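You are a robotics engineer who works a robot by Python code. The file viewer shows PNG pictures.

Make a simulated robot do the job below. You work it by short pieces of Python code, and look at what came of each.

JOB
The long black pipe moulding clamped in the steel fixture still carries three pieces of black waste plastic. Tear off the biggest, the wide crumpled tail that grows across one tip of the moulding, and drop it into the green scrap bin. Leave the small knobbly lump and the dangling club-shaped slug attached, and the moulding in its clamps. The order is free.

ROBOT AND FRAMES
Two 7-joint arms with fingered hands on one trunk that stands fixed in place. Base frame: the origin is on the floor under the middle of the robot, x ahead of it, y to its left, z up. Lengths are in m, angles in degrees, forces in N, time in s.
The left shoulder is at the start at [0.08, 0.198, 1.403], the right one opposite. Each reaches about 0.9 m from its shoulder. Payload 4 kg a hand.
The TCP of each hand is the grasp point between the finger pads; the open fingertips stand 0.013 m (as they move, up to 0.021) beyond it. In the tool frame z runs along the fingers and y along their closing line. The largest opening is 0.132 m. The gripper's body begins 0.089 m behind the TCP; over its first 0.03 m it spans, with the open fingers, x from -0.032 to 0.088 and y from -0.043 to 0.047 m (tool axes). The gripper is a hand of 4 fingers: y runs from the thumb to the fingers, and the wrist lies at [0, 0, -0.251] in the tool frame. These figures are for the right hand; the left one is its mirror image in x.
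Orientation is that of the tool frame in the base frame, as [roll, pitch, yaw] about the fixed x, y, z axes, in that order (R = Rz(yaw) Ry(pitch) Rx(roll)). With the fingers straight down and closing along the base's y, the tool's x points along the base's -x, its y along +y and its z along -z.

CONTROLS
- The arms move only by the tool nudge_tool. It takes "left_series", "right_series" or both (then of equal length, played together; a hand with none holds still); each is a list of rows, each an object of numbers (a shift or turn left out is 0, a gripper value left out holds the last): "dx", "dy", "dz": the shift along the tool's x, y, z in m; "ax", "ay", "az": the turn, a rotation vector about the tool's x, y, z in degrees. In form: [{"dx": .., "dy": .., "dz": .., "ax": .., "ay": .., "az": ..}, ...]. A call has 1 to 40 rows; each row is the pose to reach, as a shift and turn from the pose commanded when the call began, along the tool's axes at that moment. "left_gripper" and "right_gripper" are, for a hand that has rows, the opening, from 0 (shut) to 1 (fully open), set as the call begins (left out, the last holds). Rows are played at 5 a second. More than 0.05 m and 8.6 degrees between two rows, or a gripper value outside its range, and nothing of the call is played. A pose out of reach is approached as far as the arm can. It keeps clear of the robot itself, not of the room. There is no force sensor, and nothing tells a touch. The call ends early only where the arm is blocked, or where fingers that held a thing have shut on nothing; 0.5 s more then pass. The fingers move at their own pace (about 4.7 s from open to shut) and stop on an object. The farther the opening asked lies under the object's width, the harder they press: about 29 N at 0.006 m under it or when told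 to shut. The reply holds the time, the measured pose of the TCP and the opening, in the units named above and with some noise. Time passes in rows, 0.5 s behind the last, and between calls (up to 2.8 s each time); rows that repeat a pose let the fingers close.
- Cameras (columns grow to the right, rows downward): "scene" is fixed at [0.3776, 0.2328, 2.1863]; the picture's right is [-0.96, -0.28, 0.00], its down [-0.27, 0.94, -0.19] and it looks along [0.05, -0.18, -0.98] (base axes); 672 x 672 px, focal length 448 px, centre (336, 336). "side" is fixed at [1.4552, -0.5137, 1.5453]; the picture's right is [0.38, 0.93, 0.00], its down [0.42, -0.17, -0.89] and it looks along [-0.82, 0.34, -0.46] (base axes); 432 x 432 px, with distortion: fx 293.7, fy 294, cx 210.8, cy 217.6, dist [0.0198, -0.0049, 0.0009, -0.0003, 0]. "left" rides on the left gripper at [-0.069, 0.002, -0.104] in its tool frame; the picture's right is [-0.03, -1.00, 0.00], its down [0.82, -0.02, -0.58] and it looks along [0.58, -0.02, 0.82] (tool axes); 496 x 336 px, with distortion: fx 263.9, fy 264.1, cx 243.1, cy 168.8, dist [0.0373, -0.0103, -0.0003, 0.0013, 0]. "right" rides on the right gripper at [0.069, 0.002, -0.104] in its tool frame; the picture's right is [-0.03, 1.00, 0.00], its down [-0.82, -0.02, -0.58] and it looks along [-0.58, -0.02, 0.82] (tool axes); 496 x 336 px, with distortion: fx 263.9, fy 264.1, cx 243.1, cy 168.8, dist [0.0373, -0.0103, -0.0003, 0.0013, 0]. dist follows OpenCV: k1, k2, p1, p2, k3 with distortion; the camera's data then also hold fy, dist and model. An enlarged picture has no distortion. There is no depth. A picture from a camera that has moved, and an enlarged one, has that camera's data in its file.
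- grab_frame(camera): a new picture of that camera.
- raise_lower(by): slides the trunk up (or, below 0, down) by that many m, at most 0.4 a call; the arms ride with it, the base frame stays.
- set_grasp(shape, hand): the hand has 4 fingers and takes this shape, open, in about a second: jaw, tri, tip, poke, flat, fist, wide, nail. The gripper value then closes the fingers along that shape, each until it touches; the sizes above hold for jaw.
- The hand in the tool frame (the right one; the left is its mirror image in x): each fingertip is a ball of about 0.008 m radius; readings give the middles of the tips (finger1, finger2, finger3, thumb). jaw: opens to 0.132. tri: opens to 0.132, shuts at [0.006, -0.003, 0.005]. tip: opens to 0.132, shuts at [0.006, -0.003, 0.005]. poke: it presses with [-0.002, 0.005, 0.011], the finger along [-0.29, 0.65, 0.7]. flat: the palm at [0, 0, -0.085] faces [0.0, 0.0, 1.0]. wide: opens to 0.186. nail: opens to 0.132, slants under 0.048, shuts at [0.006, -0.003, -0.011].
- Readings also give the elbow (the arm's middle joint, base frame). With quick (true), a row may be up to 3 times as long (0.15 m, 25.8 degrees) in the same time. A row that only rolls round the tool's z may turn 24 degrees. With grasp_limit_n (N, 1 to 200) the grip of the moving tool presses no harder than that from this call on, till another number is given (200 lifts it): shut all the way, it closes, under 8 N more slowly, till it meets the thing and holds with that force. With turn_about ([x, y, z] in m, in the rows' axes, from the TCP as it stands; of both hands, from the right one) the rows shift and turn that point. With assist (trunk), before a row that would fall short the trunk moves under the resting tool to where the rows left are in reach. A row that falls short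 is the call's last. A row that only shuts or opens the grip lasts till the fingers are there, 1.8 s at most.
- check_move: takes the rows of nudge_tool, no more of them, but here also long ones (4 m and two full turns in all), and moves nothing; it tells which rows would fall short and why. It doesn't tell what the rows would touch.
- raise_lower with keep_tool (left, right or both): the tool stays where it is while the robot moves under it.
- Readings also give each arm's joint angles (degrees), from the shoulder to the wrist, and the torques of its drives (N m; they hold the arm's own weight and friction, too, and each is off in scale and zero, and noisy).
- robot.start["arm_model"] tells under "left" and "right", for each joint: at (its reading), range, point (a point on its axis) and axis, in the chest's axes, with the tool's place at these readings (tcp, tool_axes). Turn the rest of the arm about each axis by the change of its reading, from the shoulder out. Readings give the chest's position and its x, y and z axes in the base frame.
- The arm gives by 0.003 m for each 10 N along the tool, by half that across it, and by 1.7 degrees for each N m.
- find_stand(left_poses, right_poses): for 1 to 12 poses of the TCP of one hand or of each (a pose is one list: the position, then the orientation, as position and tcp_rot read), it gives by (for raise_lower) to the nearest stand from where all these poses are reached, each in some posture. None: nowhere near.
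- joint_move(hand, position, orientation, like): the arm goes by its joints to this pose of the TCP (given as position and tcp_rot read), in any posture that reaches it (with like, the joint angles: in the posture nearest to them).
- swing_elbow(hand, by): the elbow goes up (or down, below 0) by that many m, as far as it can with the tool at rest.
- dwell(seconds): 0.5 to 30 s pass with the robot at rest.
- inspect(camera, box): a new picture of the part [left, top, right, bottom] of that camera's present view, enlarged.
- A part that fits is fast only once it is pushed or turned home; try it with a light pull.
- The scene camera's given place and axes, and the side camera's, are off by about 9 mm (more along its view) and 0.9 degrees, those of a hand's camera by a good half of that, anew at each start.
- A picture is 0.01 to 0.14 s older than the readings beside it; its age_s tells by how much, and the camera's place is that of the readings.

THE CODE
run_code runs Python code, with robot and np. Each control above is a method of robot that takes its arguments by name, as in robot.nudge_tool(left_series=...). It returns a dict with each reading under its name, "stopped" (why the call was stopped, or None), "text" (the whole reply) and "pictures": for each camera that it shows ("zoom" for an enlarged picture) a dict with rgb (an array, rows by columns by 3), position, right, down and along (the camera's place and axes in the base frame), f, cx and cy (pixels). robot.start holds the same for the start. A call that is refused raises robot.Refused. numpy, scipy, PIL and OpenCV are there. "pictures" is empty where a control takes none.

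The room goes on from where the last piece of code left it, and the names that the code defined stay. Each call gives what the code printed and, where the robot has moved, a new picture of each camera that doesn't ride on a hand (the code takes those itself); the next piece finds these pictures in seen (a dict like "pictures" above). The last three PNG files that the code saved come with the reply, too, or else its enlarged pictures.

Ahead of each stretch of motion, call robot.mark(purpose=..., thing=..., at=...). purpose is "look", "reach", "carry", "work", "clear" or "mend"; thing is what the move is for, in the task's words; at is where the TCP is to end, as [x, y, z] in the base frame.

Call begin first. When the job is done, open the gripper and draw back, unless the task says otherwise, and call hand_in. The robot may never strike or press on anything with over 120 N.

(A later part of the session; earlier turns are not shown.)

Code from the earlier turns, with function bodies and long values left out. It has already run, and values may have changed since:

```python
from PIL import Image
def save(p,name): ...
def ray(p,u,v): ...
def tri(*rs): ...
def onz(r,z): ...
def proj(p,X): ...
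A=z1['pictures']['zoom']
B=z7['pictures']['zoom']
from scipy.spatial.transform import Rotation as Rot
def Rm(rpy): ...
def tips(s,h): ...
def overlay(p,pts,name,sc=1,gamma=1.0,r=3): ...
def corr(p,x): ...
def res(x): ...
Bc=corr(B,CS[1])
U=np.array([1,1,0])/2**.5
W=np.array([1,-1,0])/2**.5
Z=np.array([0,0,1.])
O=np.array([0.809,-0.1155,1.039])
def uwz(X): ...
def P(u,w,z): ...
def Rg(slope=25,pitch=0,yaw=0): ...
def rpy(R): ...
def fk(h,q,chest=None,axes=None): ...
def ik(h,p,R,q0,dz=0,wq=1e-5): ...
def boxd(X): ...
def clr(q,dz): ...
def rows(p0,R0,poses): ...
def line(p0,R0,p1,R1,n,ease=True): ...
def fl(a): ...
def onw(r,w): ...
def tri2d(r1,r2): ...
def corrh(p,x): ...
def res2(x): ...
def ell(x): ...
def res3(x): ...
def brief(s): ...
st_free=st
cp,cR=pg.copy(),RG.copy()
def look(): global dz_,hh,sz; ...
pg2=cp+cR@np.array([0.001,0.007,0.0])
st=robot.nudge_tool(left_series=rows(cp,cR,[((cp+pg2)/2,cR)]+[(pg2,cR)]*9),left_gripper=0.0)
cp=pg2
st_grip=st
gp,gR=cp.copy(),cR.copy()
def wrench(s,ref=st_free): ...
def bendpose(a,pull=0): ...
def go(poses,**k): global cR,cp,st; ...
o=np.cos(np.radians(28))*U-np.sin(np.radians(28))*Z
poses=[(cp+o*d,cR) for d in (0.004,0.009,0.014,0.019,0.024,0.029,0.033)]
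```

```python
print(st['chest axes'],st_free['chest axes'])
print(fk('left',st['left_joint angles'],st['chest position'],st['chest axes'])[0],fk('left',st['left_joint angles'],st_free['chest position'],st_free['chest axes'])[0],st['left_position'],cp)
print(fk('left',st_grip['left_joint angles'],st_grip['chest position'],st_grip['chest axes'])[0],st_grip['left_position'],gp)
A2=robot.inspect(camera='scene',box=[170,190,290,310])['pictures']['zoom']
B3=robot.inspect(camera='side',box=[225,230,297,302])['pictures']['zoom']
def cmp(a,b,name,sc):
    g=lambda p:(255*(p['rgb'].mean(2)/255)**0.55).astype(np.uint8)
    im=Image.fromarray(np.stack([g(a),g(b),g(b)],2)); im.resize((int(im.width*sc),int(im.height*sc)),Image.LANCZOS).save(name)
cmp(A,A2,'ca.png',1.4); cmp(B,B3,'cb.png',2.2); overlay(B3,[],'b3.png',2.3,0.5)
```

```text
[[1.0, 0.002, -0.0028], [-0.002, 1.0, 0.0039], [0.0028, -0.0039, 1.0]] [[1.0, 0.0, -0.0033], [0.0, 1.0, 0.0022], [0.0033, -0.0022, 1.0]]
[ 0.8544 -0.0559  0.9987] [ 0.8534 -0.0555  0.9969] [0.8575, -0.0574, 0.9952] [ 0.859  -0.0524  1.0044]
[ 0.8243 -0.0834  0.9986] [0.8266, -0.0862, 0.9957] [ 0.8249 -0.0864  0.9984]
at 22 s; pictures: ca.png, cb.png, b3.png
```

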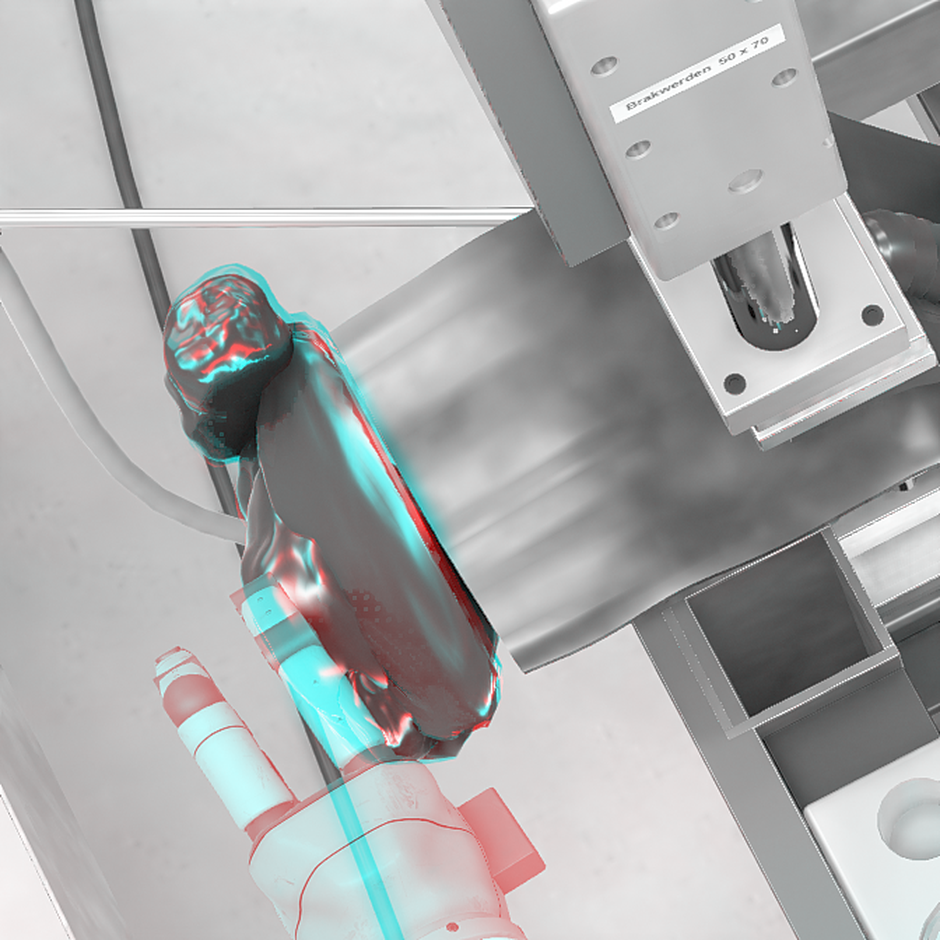

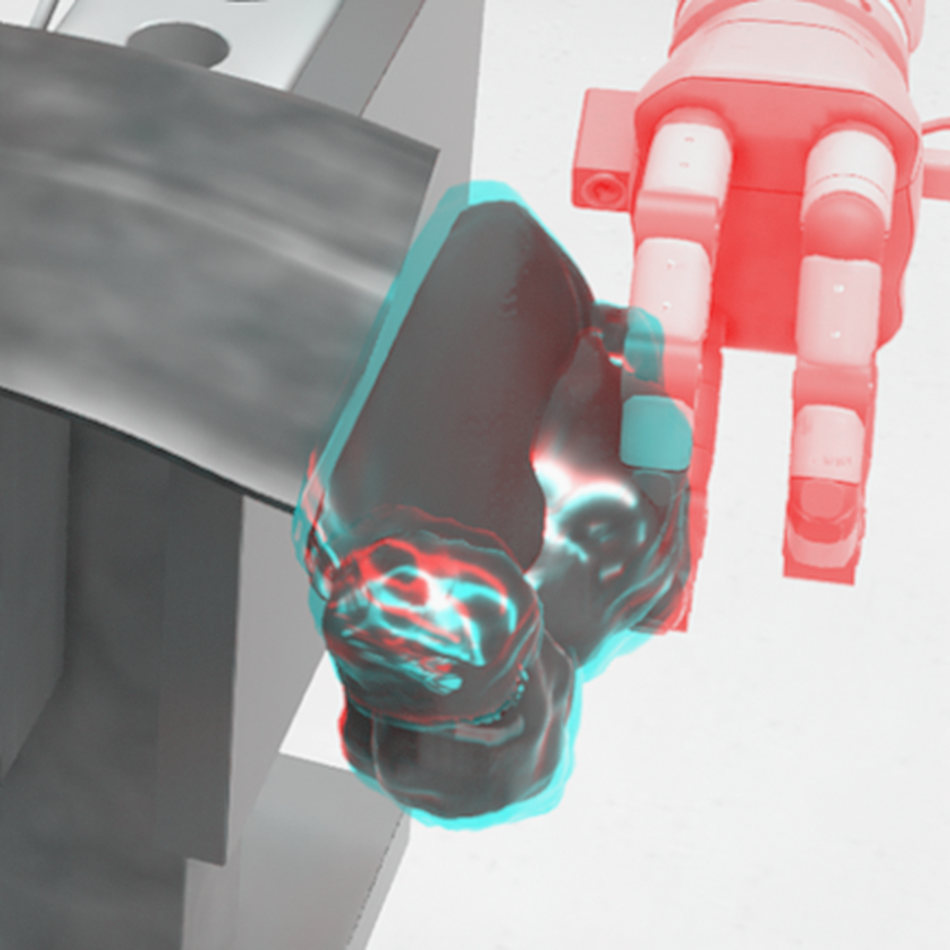

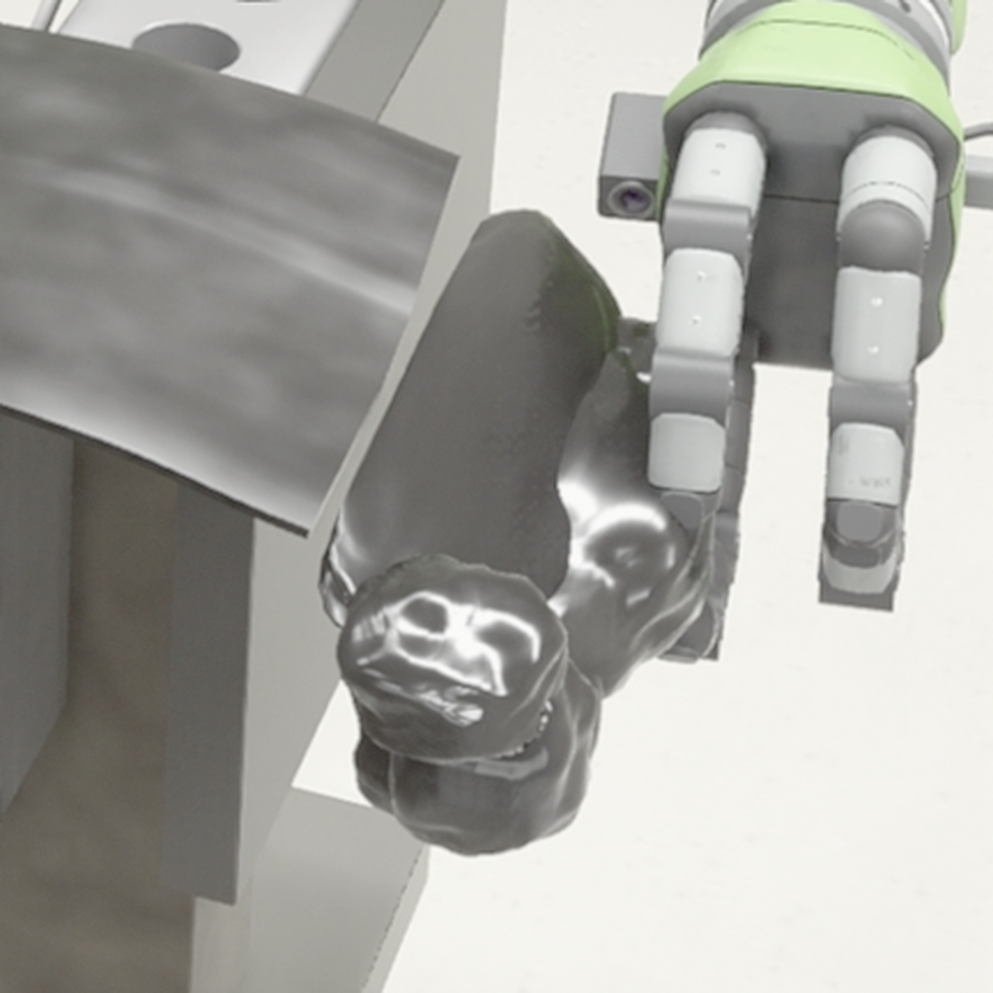

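```python
g=robot.grab_frame(camera='left'); print(g['text'])
look()
```

```text
taken
at 25 s; pictures: hh.png, sz.png, dz.png
```

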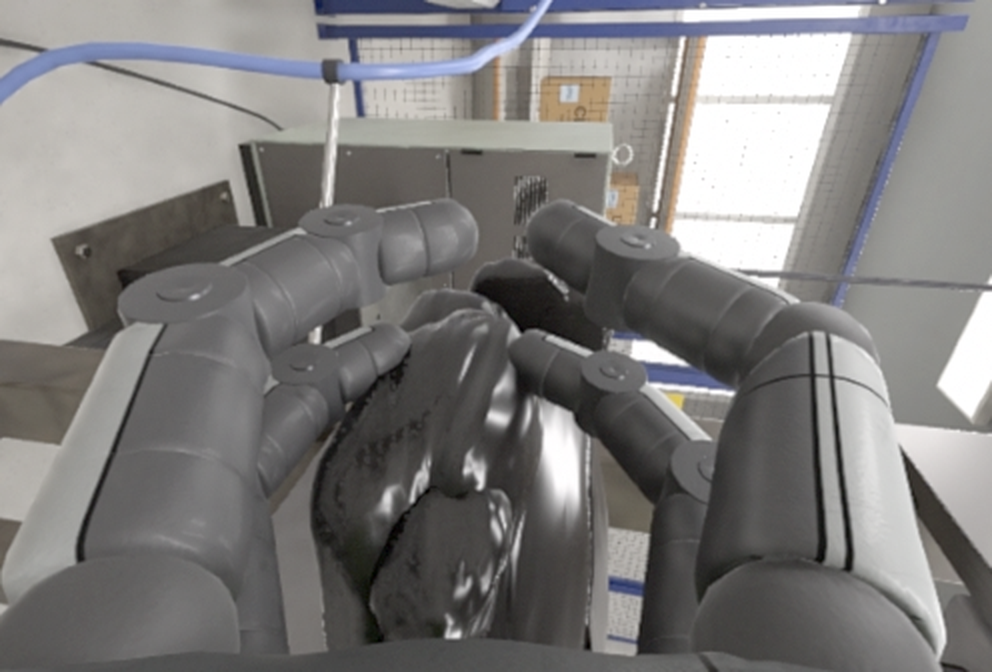

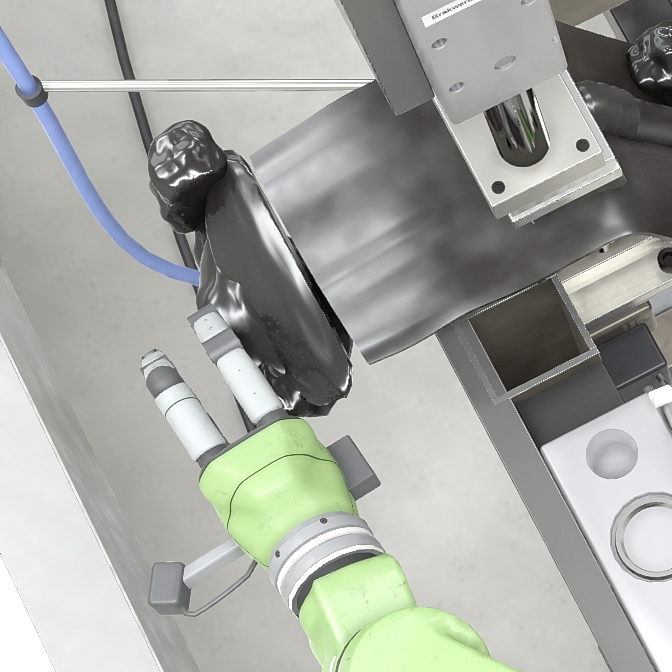

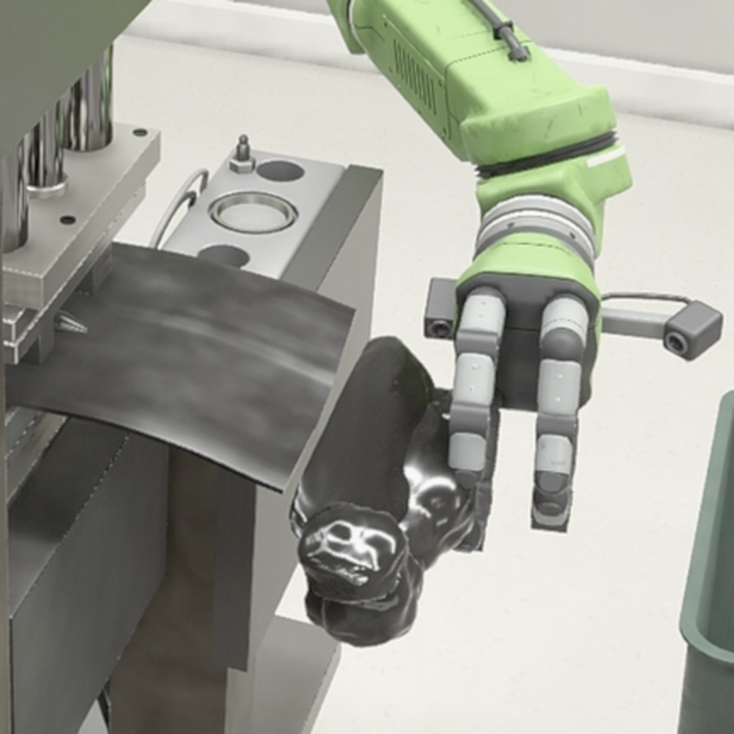

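```python
def onu(r,u):
    o_,d=r; return o_+d*(u-(o_-O)@U)/(d@U)
print('plate end',uwz(onu(ray(Bc,236/2.3,903/2.3),-0.042)))
look()
print(hh['position'], cp+cR@np.array([-0.069,0.002,-0.104]))
```

```text
plate end [-0.042  -0.0532 -0.2198]
[0.8289 0.0663 1.025 ] [0.8221 0.0649 1.0258]
at 28 s; pictures: hh.png, sz.png, dz.png
```

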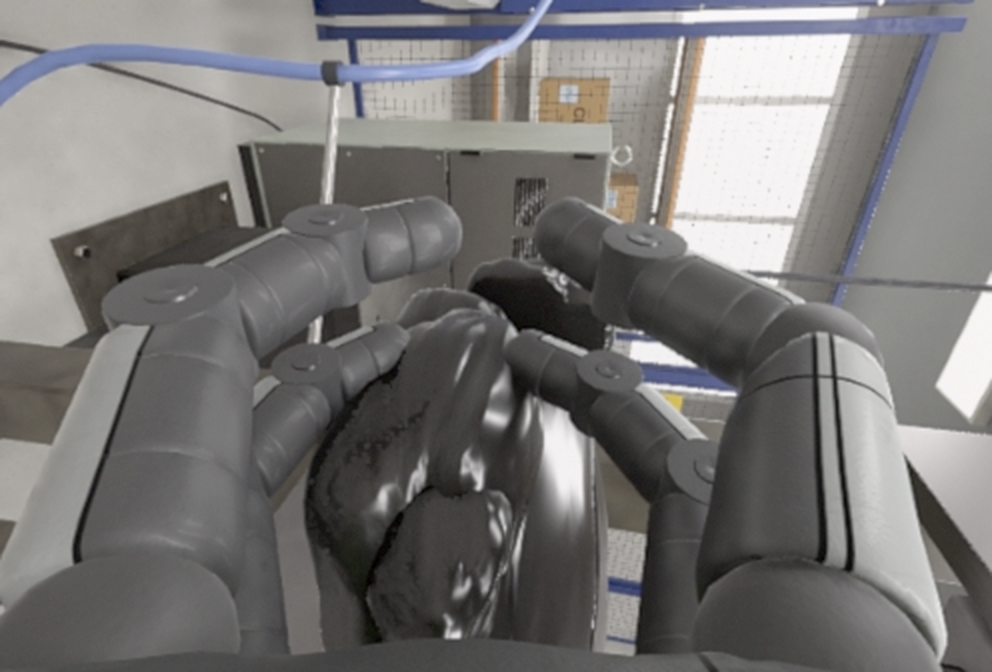

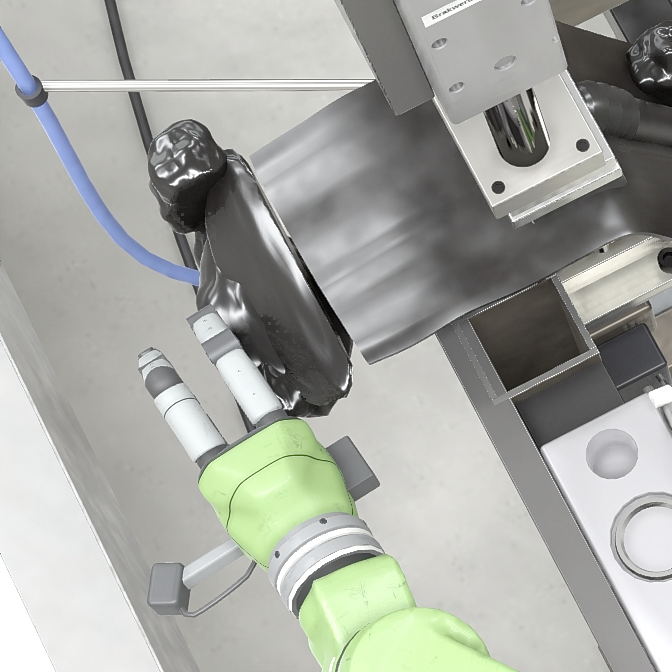

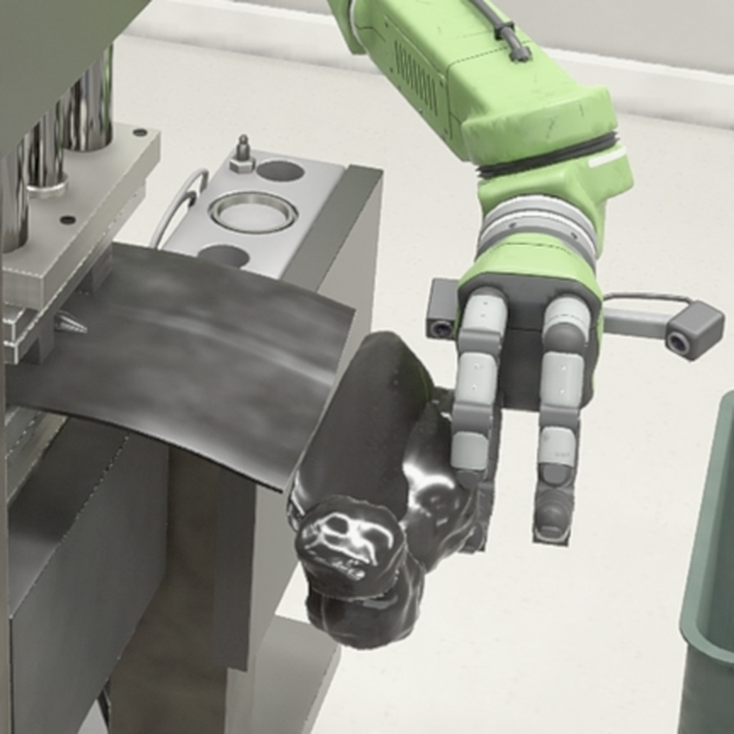

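```python
n_=np.sin(np.radians(28))*U+np.cos(np.radians(28))*Z
def Q(oo,w,nn): return O+oo*o+w*W+nn*n_
R2=Rg(27,13,0); pg3=Q(0.033,-0.007,-0.018); print(uwz(pg3))
q,e=ik('left',pg3,R2,np.array(st_grip['left_joint angles']),-0.156); print(q,e,clr(q,-0.156))
via=Q(0.084,-0.009,-0.017)
poses=[(cp,cR)]+line(cp,cR,via,R2,8)+line(via,R2,pg3,R2,6)
robot.mark(purpose='mend',thing='wide crumpled tail',at=fl(pg3))
go(poses,left_gripper=0.68); look()
```

```text
[ 0.0207 -0.007  -0.0314]
[-12.0041  37.5131  39.048   11.5527  79.8832 -40.0579 143.3586] 6.741452419742193e-07 ([0.141, 0.074, 0.083], np.float64(1.11))
{'stopped': None, 'clock': 32.3, 'left_position': [0.8202, -0.0975, 1.006], 'left_tcp_rot': [-104.7, -26.4, -128.1], 'left_opening': 0.0911, 'left_shape': 'jaw', 'left_fingertips': [[-0.0181, 0.0533, 0.0053], [0.0174, 0.0527, 0.0056], [0.0177, -0.0528, 0.0048], [-0.0192, -0.0534, 0.0049]], 'left_joint angles': [-12.0, 36.9, 35.4, 17.7, 77.6, -40.7, 146.7], 'left_joint torques': [-1.33, 20.82, 12.28, 5.54, 0.64, 0.34, 0.04], 'left_elbow': [0.3473, 0.1415, 1.0998], 'right_position': [0.4545, -0.6932, 1.0488], "left joints allow a turn about the tool's z of": [330.0, -30.0], 'chest position': [0.0047, -0.0031, 1.2518]}
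["left joints allow a turn about the tool's z of: [330.0, -30.0]"] uwz [ 0.0206 -0.0048 -0.033 ]
err tool [-0.0005  0.001   0.0025] [-0.0133 -0.2766 -0.2228] wrench (array([-2.9512, -0.6443,  1.5014]), array([0.1849, 0.995 , 0.114 ]))
at 32 s; pictures: scene, side, hh.png, sz.png, dz.png
```

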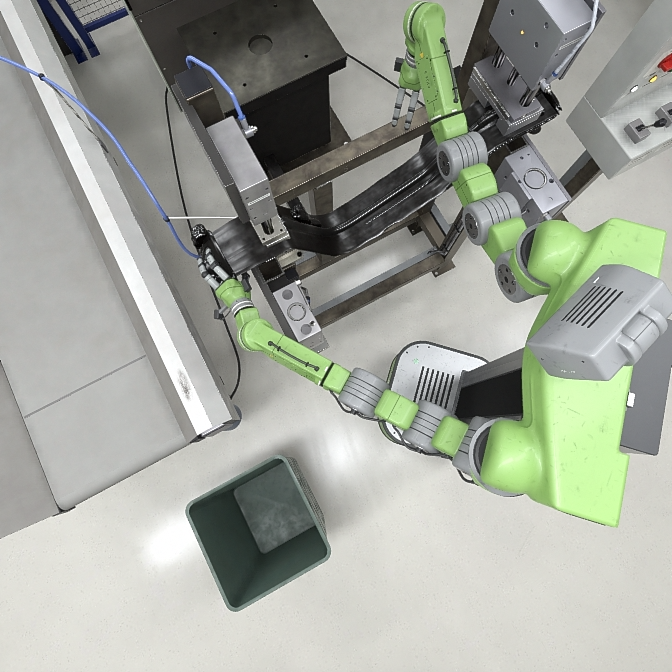

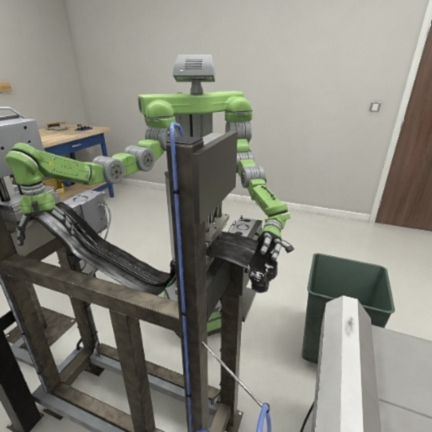

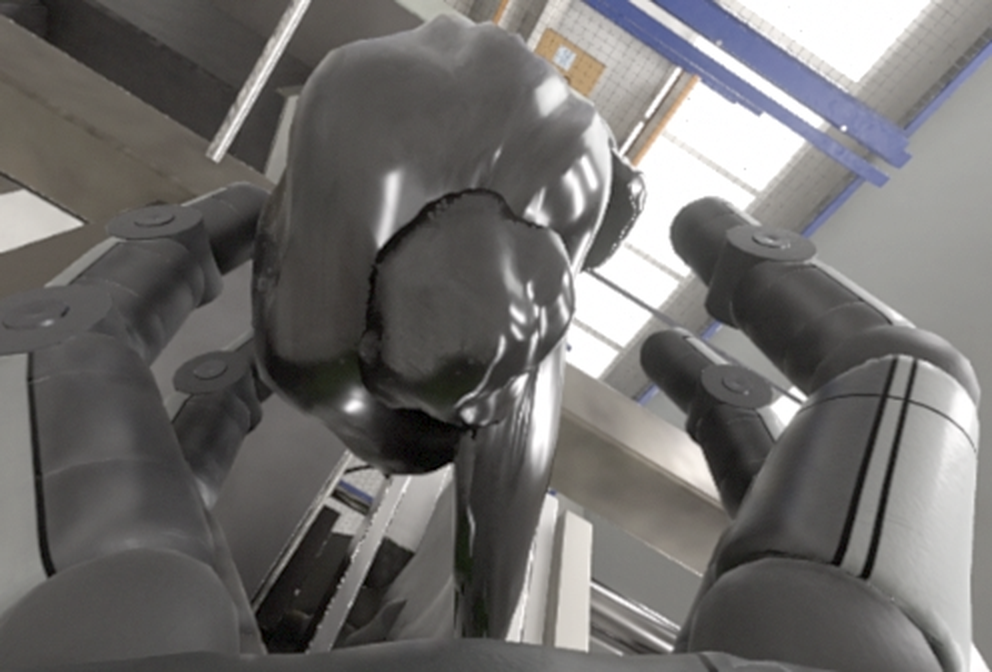

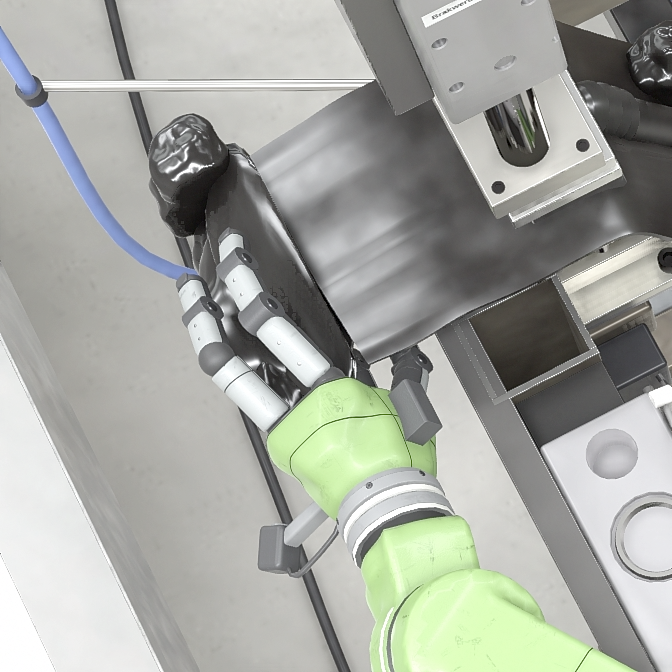

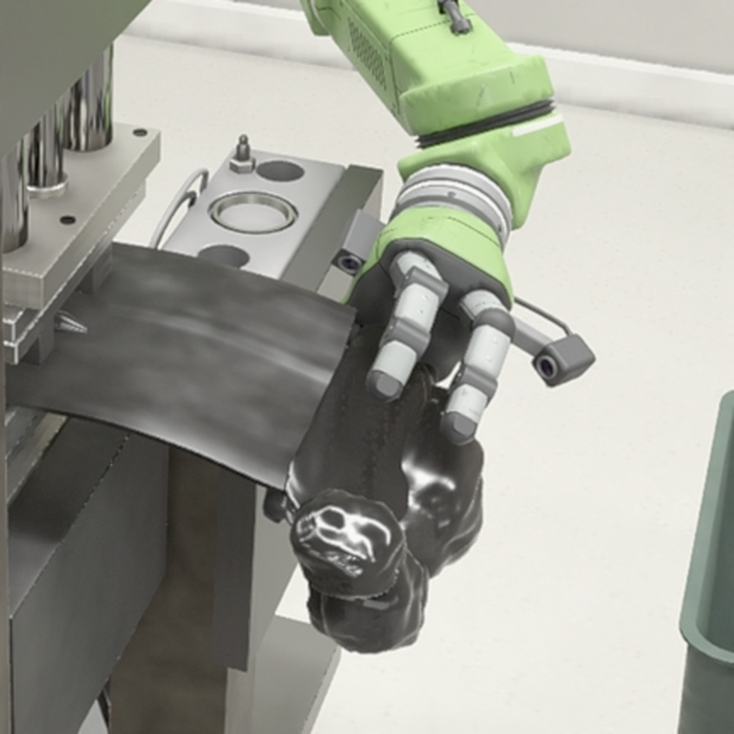

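```python
robot.mark(purpose='mend',thing='wide crumpled tail',at=fl(cp))
go([(cp,cR)]*3,left_gripper=0.0); look()
```

```text
{'stopped': None, 'clock': 35.8, 'left_position': [0.8229, -0.0995, 1.0051], 'left_tcp_rot': [-104.8, -26.5, -128.2], 'left_opening': 0.0323, 'left_shape': 'jaw', 'left_fingertips': [[-0.0173, 0.0264, 0.0031], [0.0185, 0.013, 0.0024], [0.0175, -0.023, 0.0031], [-0.0189, -0.0187, 0.0024]], 'left_joint angles': [-12.1, 37.1, 35.2, 17.6, 77.7, -40.5, 146.8], 'left_joint torques': [-0.38, 20.05, 11.7, 4.92, 0.38, 0.04, -0.1], 'left_elbow': [0.3443, 0.1398, 1.1022], 'right_position': [0.4558, -0.6926, 1.0474], "left joints allow a turn about the tool's z of": [330.0, -30.0], 'chest position': [0.0053, -0.0036, 1.2523]}
["left joints allow a turn about the tool's z of: [330.0, -30.0]"] uwz [ 0.0211 -0.0015 -0.0339]
err tool [-0.001   0.0009  0.0059] [-0.1575 -0.1643 -0.2971] wrench (array([-4.8174, -0.3349,  0.5615]), array([-0.0835,  1.4294,  0.2493]))
at 36 s; pictures: scene, side, hh.png, sz.png, dz.png
```

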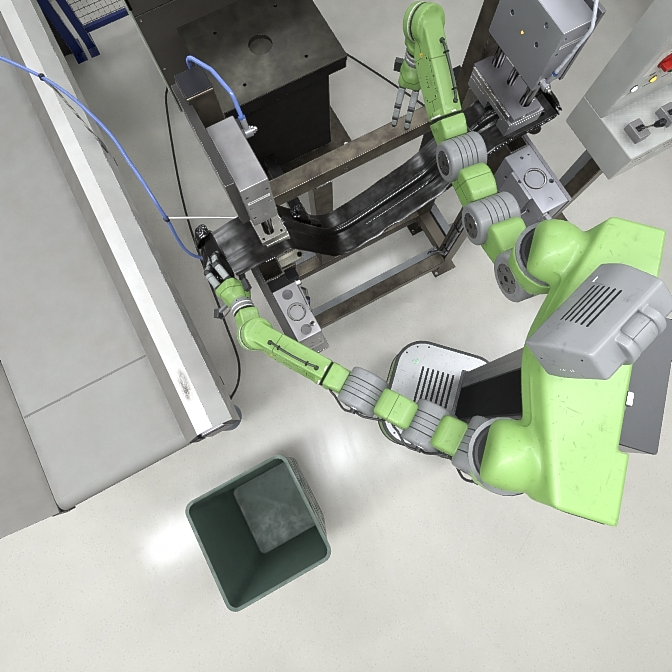

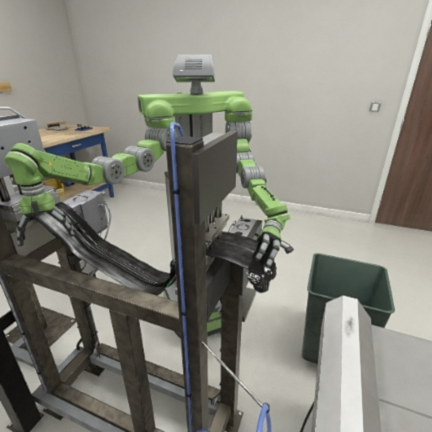

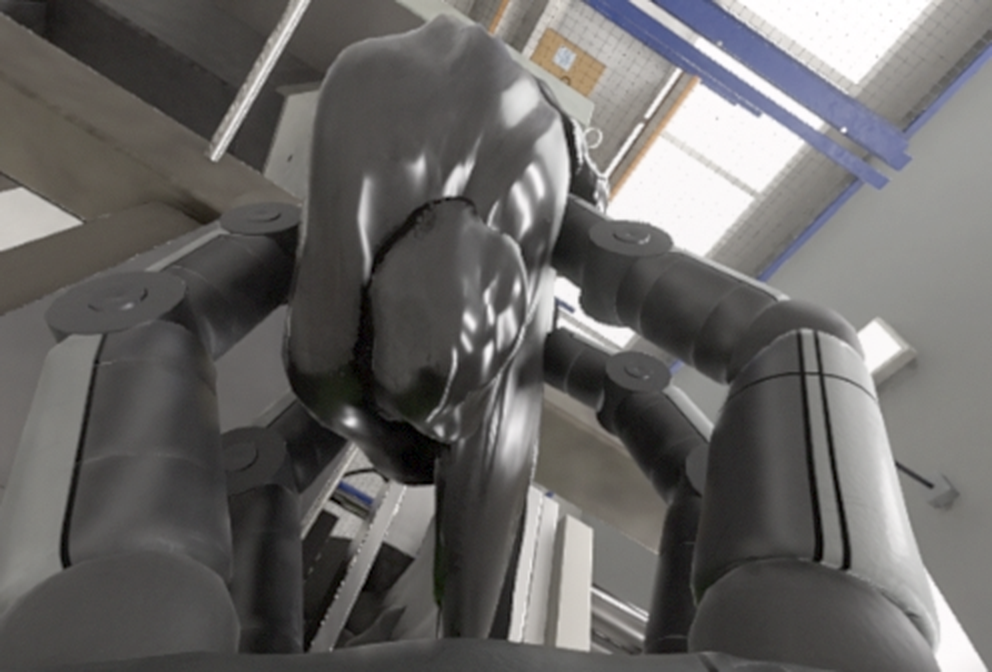

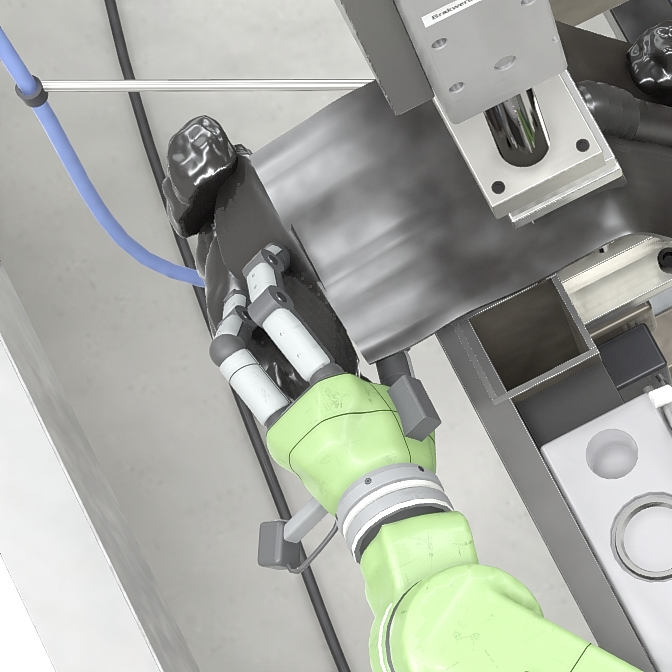

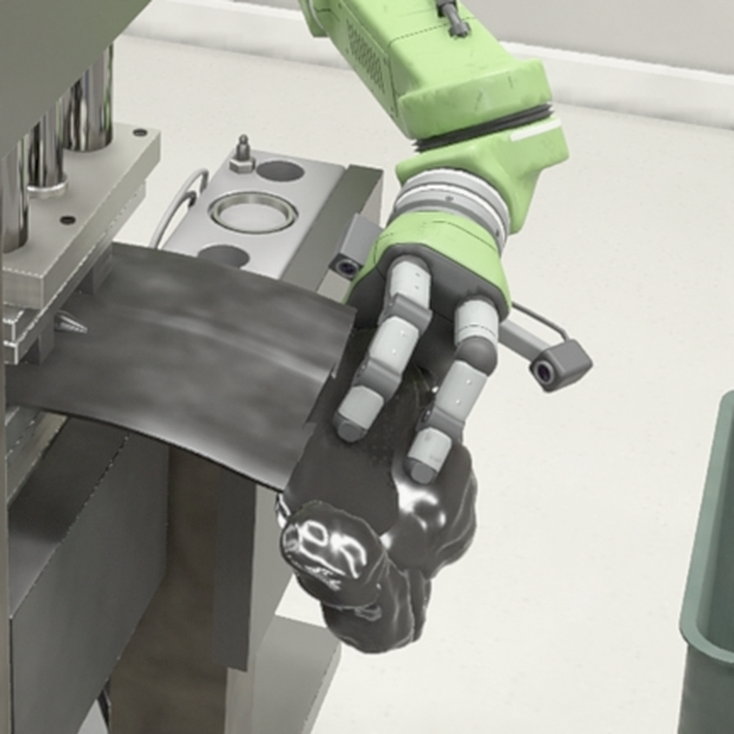

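```python
gp2,gR2=cp.copy(),cR.copy()
dpull=np.cos(np.radians(17))*U-np.sin(np.radians(17))*Z
poses=[(cp+dpull*d,cR) for d in (0.008,0.020,0.033,0.046,0.055)]
robot.mark(purpose='work',thing='wide crumpled tail',at=fl(poses[-1][0]))
go(poses); look()
```

```text
{'stopped': 'stopped in row 5 (left hand): the arm was blocked; the commanded pose is now the measured one', 'clock': 38.2, 'left_position': [0.8247, -0.0994, 1.0064], 'left_tcp_rot': [-104.5, -27.4, -130.3], 'left_opening': 0.0337, 'left_shape': 'jaw', 'left_fingertips': [[-0.018, 0.0277, 0.0033], [0.0183, 0.0151, 0.0025], [0.018, -0.0209, 0.0036], [-0.019, -0.016, 0.0016]], 'left_joint angles': [-11.2, 43.4, 27.8, 16.5, 82.8, -43.0, 142.9], 'left_joint torques': [6.16, 16.99, 7.8, 2.48, -1.17, 1.97, -0.18], 'left_elbow': [0.3621, 0.1421, 1.1101], 'right_position': [0.4507, -0.6918, 1.0487], "left joints allow a turn about the tool's z of": [320.0, -40.0], 'chest position': [-0.0005, -0.0033, 1.2522]}
["left joints allow a turn about the tool's z of: [320.0, -40.0]", 'stopped in row 5 (left hand): the arm was blocked; the commanded pose is now the measured one'] uwz [ 0.0225 -0.0003 -0.0326]
err tool [0.0525 0.0088 0.0032] [-0.8034  1.8755 -0.6979] wrench (array([-19.0526,  -1.0484,  10.1892]), array([-0.2129,  1.2699,  0.3383]))
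at 38 s; pictures: scene, side, hh.png, sz.png, dz.png
```

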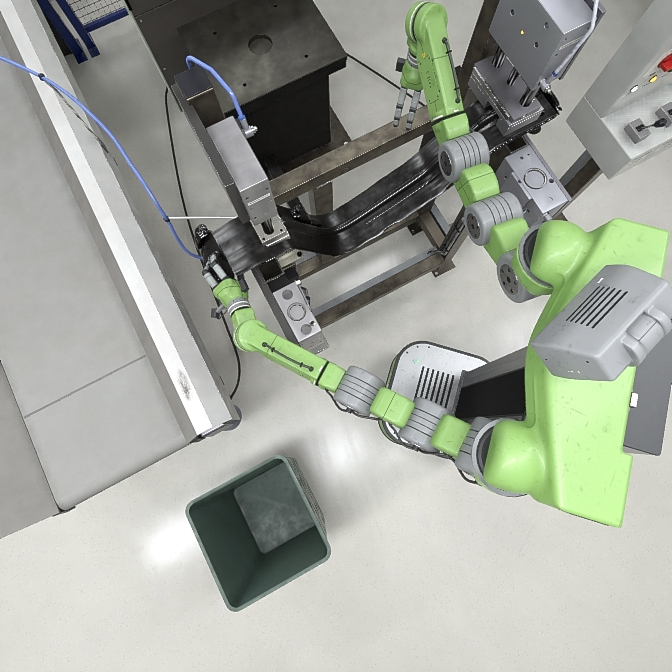

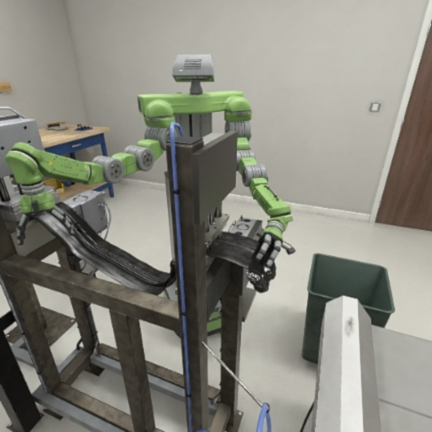

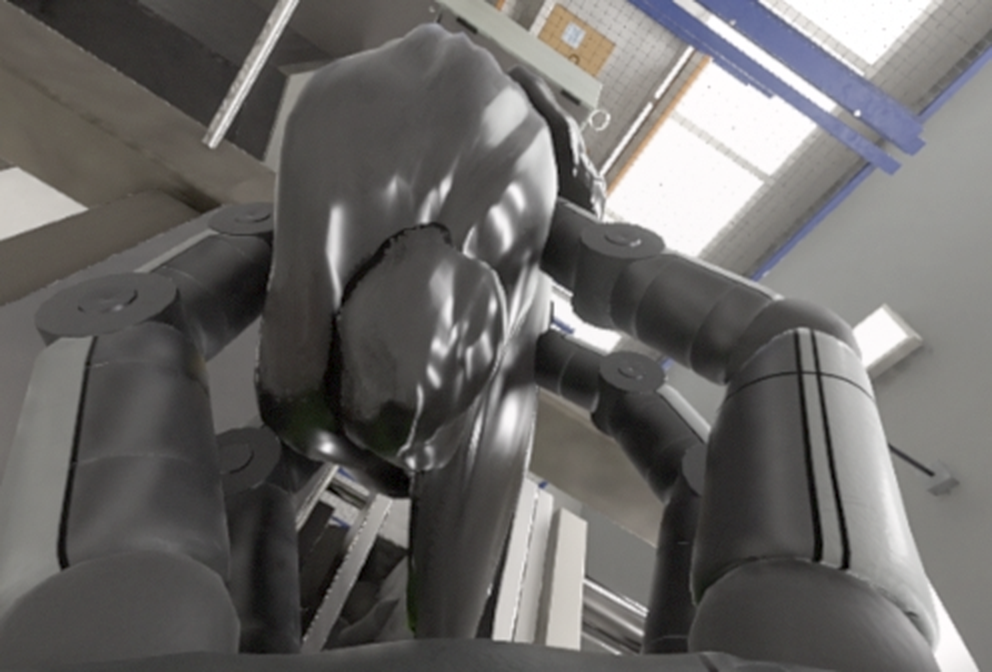

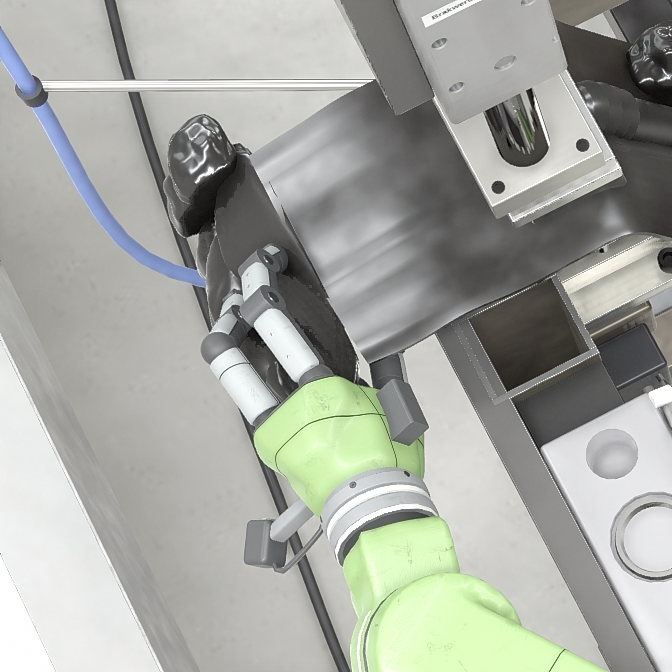

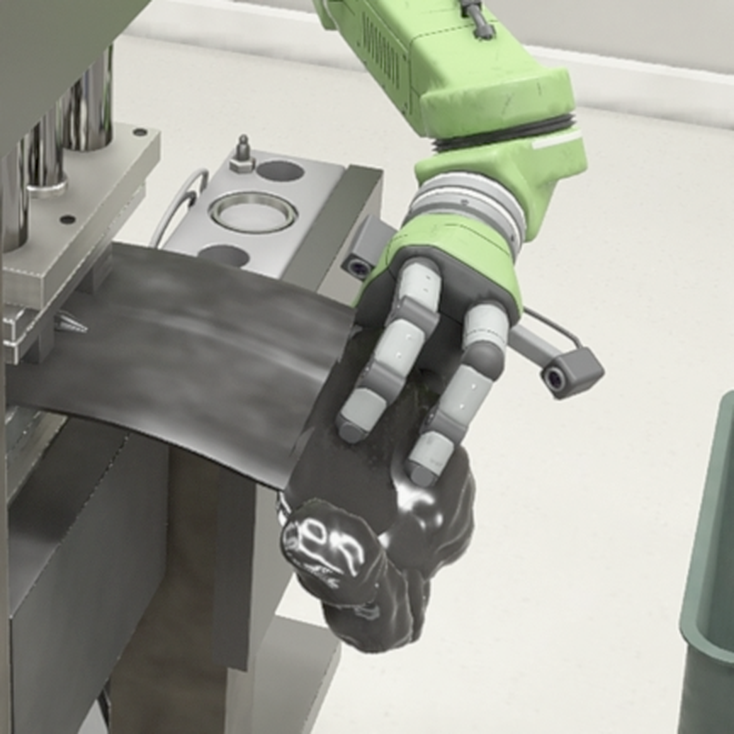

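```python
def sync():
    global cp,cR
    cp=np.array(st['left_position']);cR=Rm(st['left_tcp_rot'])
sync(); p_att=cp.copy()
robot.mark(purpose='work',thing='wide crumpled tail',at=fl(cp+dpull*0.04))
for ds in [(0.005,0.010,0.015,0.020,0.022),(0.003,0.006,0.008),(0.003,0.006,0.008)]:
    go([(cp+dpull*d,cR) for d in ds])
    moved=np.linalg.norm(np.array(st['left_position'])-p_att); F=np.linalg.norm(wrench(st)[0])
    print('moved',moved,'F',F)
    if st['stopped']: sync(); break
    if moved>0.015 or F>70: break
look()
```

```text
{'stopped': None, 'clock': 39.4, 'left_position': [0.8261, -0.0991, 1.0068], 'left_tcp_rot': [-104.3, -27.5, -131.2], 'left_opening': 0.0334, 'left_shape': 'jaw', 'left_fingertips': [[-0.018, 0.0277, 0.0033], [0.0184, 0.0152, 0.0026], [0.018, -0.0209, 0.0036], [-0.019, -0.016, 0.0016]], 'left_joint angles': [-10.2, 48.7, 20.8, 16.2, 86.5, -44.3, 139.5], 'left_joint torques': [28.55, 17.96, 6.7, 1.66, -3.19, 8.09, -0.42], 'left_elbow': [0.3694, 0.1452, 1.1157], 'right_position': [0.4466, -0.6958, 1.0497], "left joints allow a turn about the tool's z of": [320.0, -40.0], 'chest position': [-0.0086, -0.0091, 1.2517]}
["left joints allow a turn about the tool's z of: [320.0, -40.0]"] uwz [ 0.0237  0.0005 -0.0322]
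err tool [ 0.0208  0.0032 -0.0001] [-0.2149  0.7984  0.1018] wrench (array([-55.9202, -14.469 ,  21.7628]), array([-1.2274,  2.461 ,  0.5715]))
moved 0.0014866068747317997 F 61.725566645341
{'stopped': 'stopped in row 3 (left hand): the arm was blocked; the commanded pose is now the measured one', 'clock': 40.5, 'left_position': [0.8268, -0.0982, 1.0075], 'left_tcp_rot': [-104.6, -28.3, -131.9], 'left_opening': 0.0336, 'left_shape': 'jaw', 'left_fingertips': [[-0.0178, 0.0297, 0.0028], [0.0179, 0.0165, 0.003], [0.0181, -0.0207, 0.0017], [-0.0179, -0.0151, 0.0004]], 'left_joint angles': [-10.7, 48.6, 21.9, 15.4, 86.4, -45.2, 140.6], 'left_joint torques': [19.7, 18.65, 7.74, 2.29, -2.18, 6.53, -0.16], 'left_elbow': [0.3699, 0.1444, 1.1194], 'right_position': [0.4544, -0.6876, 1.0511], "left joints allow a turn about the tool's z of": [320.0, -40.0], 'chest position': [-0.0021, -0.0016, 1.2518]}
["left joints allow a turn about the tool's z of: [320.0, -40.0]", 'stopped in row 3 (left hand): the arm was blocked; the commanded pose is now the measured one'] uwz [ 0.0248  0.0004 -0.0315]
err tool [ 0.0279  0.0036 -0.0006] [-0.8475  1.5954 -0.5157] wrench (array([-44.0416, -11.8924,  22.9929]), array([-0.764 ,  2.1103,  0.3056]))
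moved 0.002657066051117322 F 51.08581174436484
at 41 s; pictures: scene, side, hh.png, sz.png, dz.png
```

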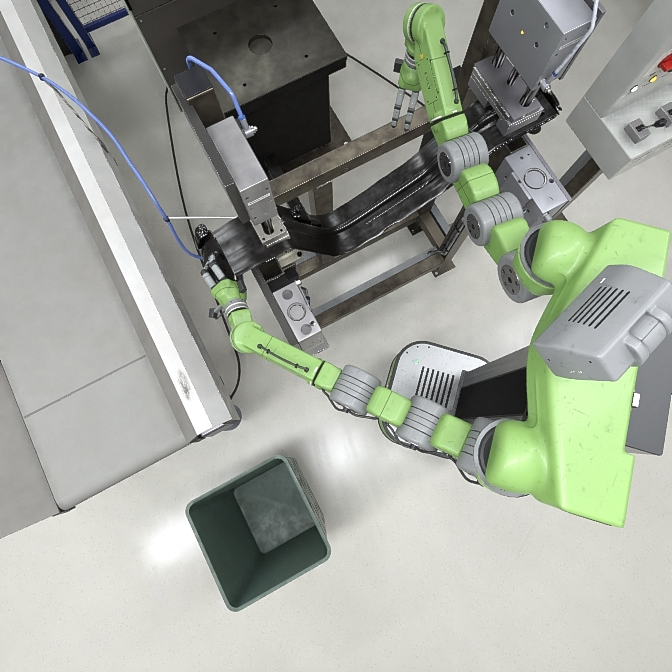

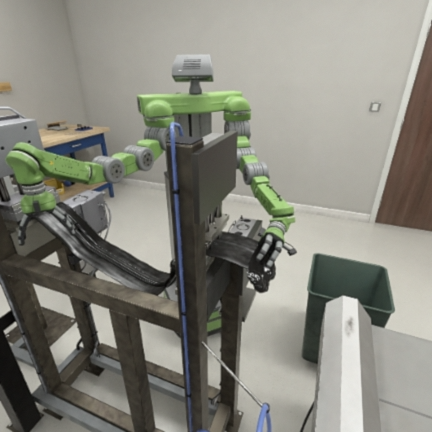

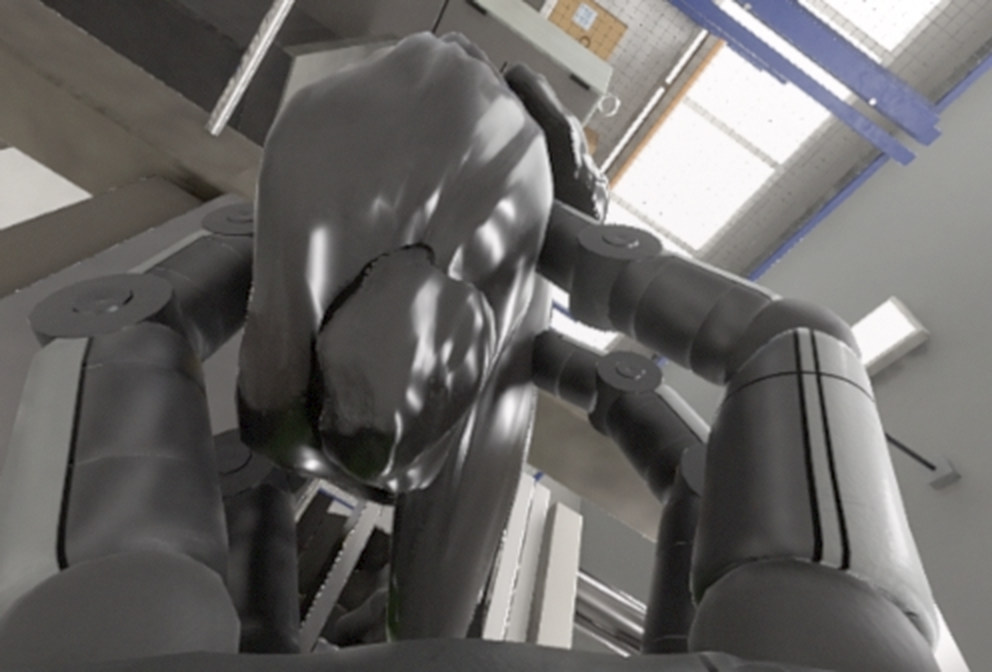

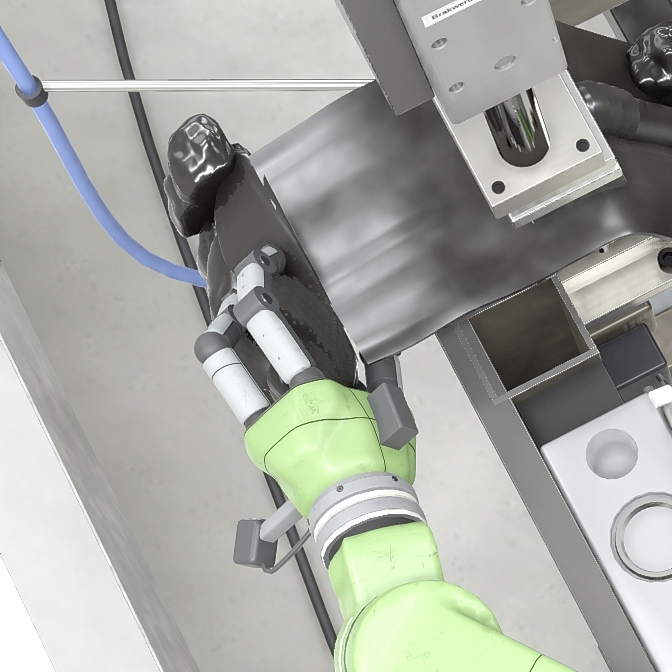

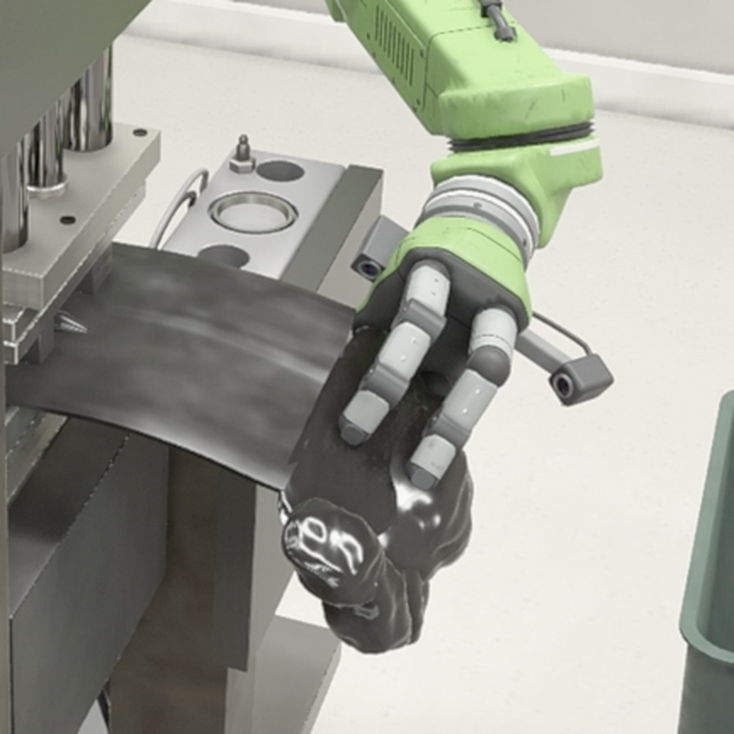

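```python
sync()
robot.mark(purpose='work',thing='wide crumpled tail',at=fl(cp+0.012*n_))
def turn(axis,angs,shift):
    return [(cp+np.array(shift)*a/angs[-1],Rot.from_rotvec(np.array(axis)*np.radians(a)).as_matrix()@cR) for a in angs]
def status():
    moved=np.linalg.norm(np.array(st['left_position'])-p_att); F,M=wrench(st)
    print('moved',round(moved,4),'F',np.linalg.norm(F).round(1),'Mz',M[2].round(2)); return moved,np.linalg.norm(F),M[2]
for k in range(2):
    go(turn(W,(3,7,11,14),0.007*n_))
    moved,F,Mz=status()
    if st['stopped']: sync(); break
    if F<15 or F>70 or abs(Mz)>3: break
look()
```

```text
{'stopped': None, 'clock': 41.8, 'left_position': [0.8258, -0.1004, 1.0078], 'left_tcp_rot': [-103.7, -18.6, -131.7], 'left_opening': 0.0329, 'left_shape': 'jaw', 'left_fingertips': [[-0.0184, 0.0323, 0.0037], [0.0177, 0.0144, 0.0025], [0.0177, -0.0244, 0.0036], [-0.0188, -0.0127, 0.001]], 'left_joint angles': [-11.4, 44.7, 24.6, 18.9, 81.2, -42.0, 135.3], 'left_joint torques': [13.58, 25.92, 13.41, 6.73, -2.91, 4.52, -2.38], 'left_elbow': [0.3615, 0.1387, 1.1056], 'right_position': [0.4467, -0.6932, 1.05], "left joints allow a turn about the tool's z of": [310.0, -50.0], 'chest position': [-0.0045, -0.0034, 1.2519]}
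["left joints allow a turn about the tool's z of: [310.0, -50.0]"] uwz [ 0.0226  0.0012 -0.0312]
err tool [0.004  0.0067 0.0022] [ 0.2632  0.5684 -4.2689] wrench (array([-36.4473, -10.5656,  28.2704]), array([-0.6366,  2.1412,  2.5309]))
moved 0.002 F 47.3 Mz 2.53
{'stopped': None, 'clock': 42.9, 'left_position': [0.8258, -0.102, 1.0069], 'left_tcp_rot': [-103.1, -7.6, -131.3], 'left_opening': 0.0336, 'left_shape': 'jaw', 'left_fingertips': [[-0.0181, 0.0373, 0.005], [0.0181, 0.0109, 0.0007], [0.0174, -0.0301, 0.003], [-0.0189, -0.0087, -0.001]], 'left_joint angles': [-12.4, 40.8, 27.3, 22.4, 75.0, -38.7, 129.7], 'left_joint torques': [19.21, 31.16, 18.07, 9.91, -4.5, 5.57, -3.98], 'left_elbow': [0.353, 0.1343, 1.0954], 'right_position': [0.4471, -0.6943, 1.0487], "left joints allow a turn about the tool's z of": [300.0, -60.0], 'chest position': [-0.0056, -0.0046, 1.2522]}
["left joints allow a turn about the tool's z of: [300.0, -60.0]"] uwz [ 0.0214  0.0023 -0.0321]
err tool [0.01   0.0123 0.0044] [ 0.1123  0.7057 -7.2955] wrench (array([-38.4258,  -9.5485,  22.0449]), array([-0.3193,  0.3317,  4.1258]))
moved 0.0029 F 45.3 Mz 4.13
at 43 s; pictures: scene, side, hh.png, sz.png, dz.png
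```

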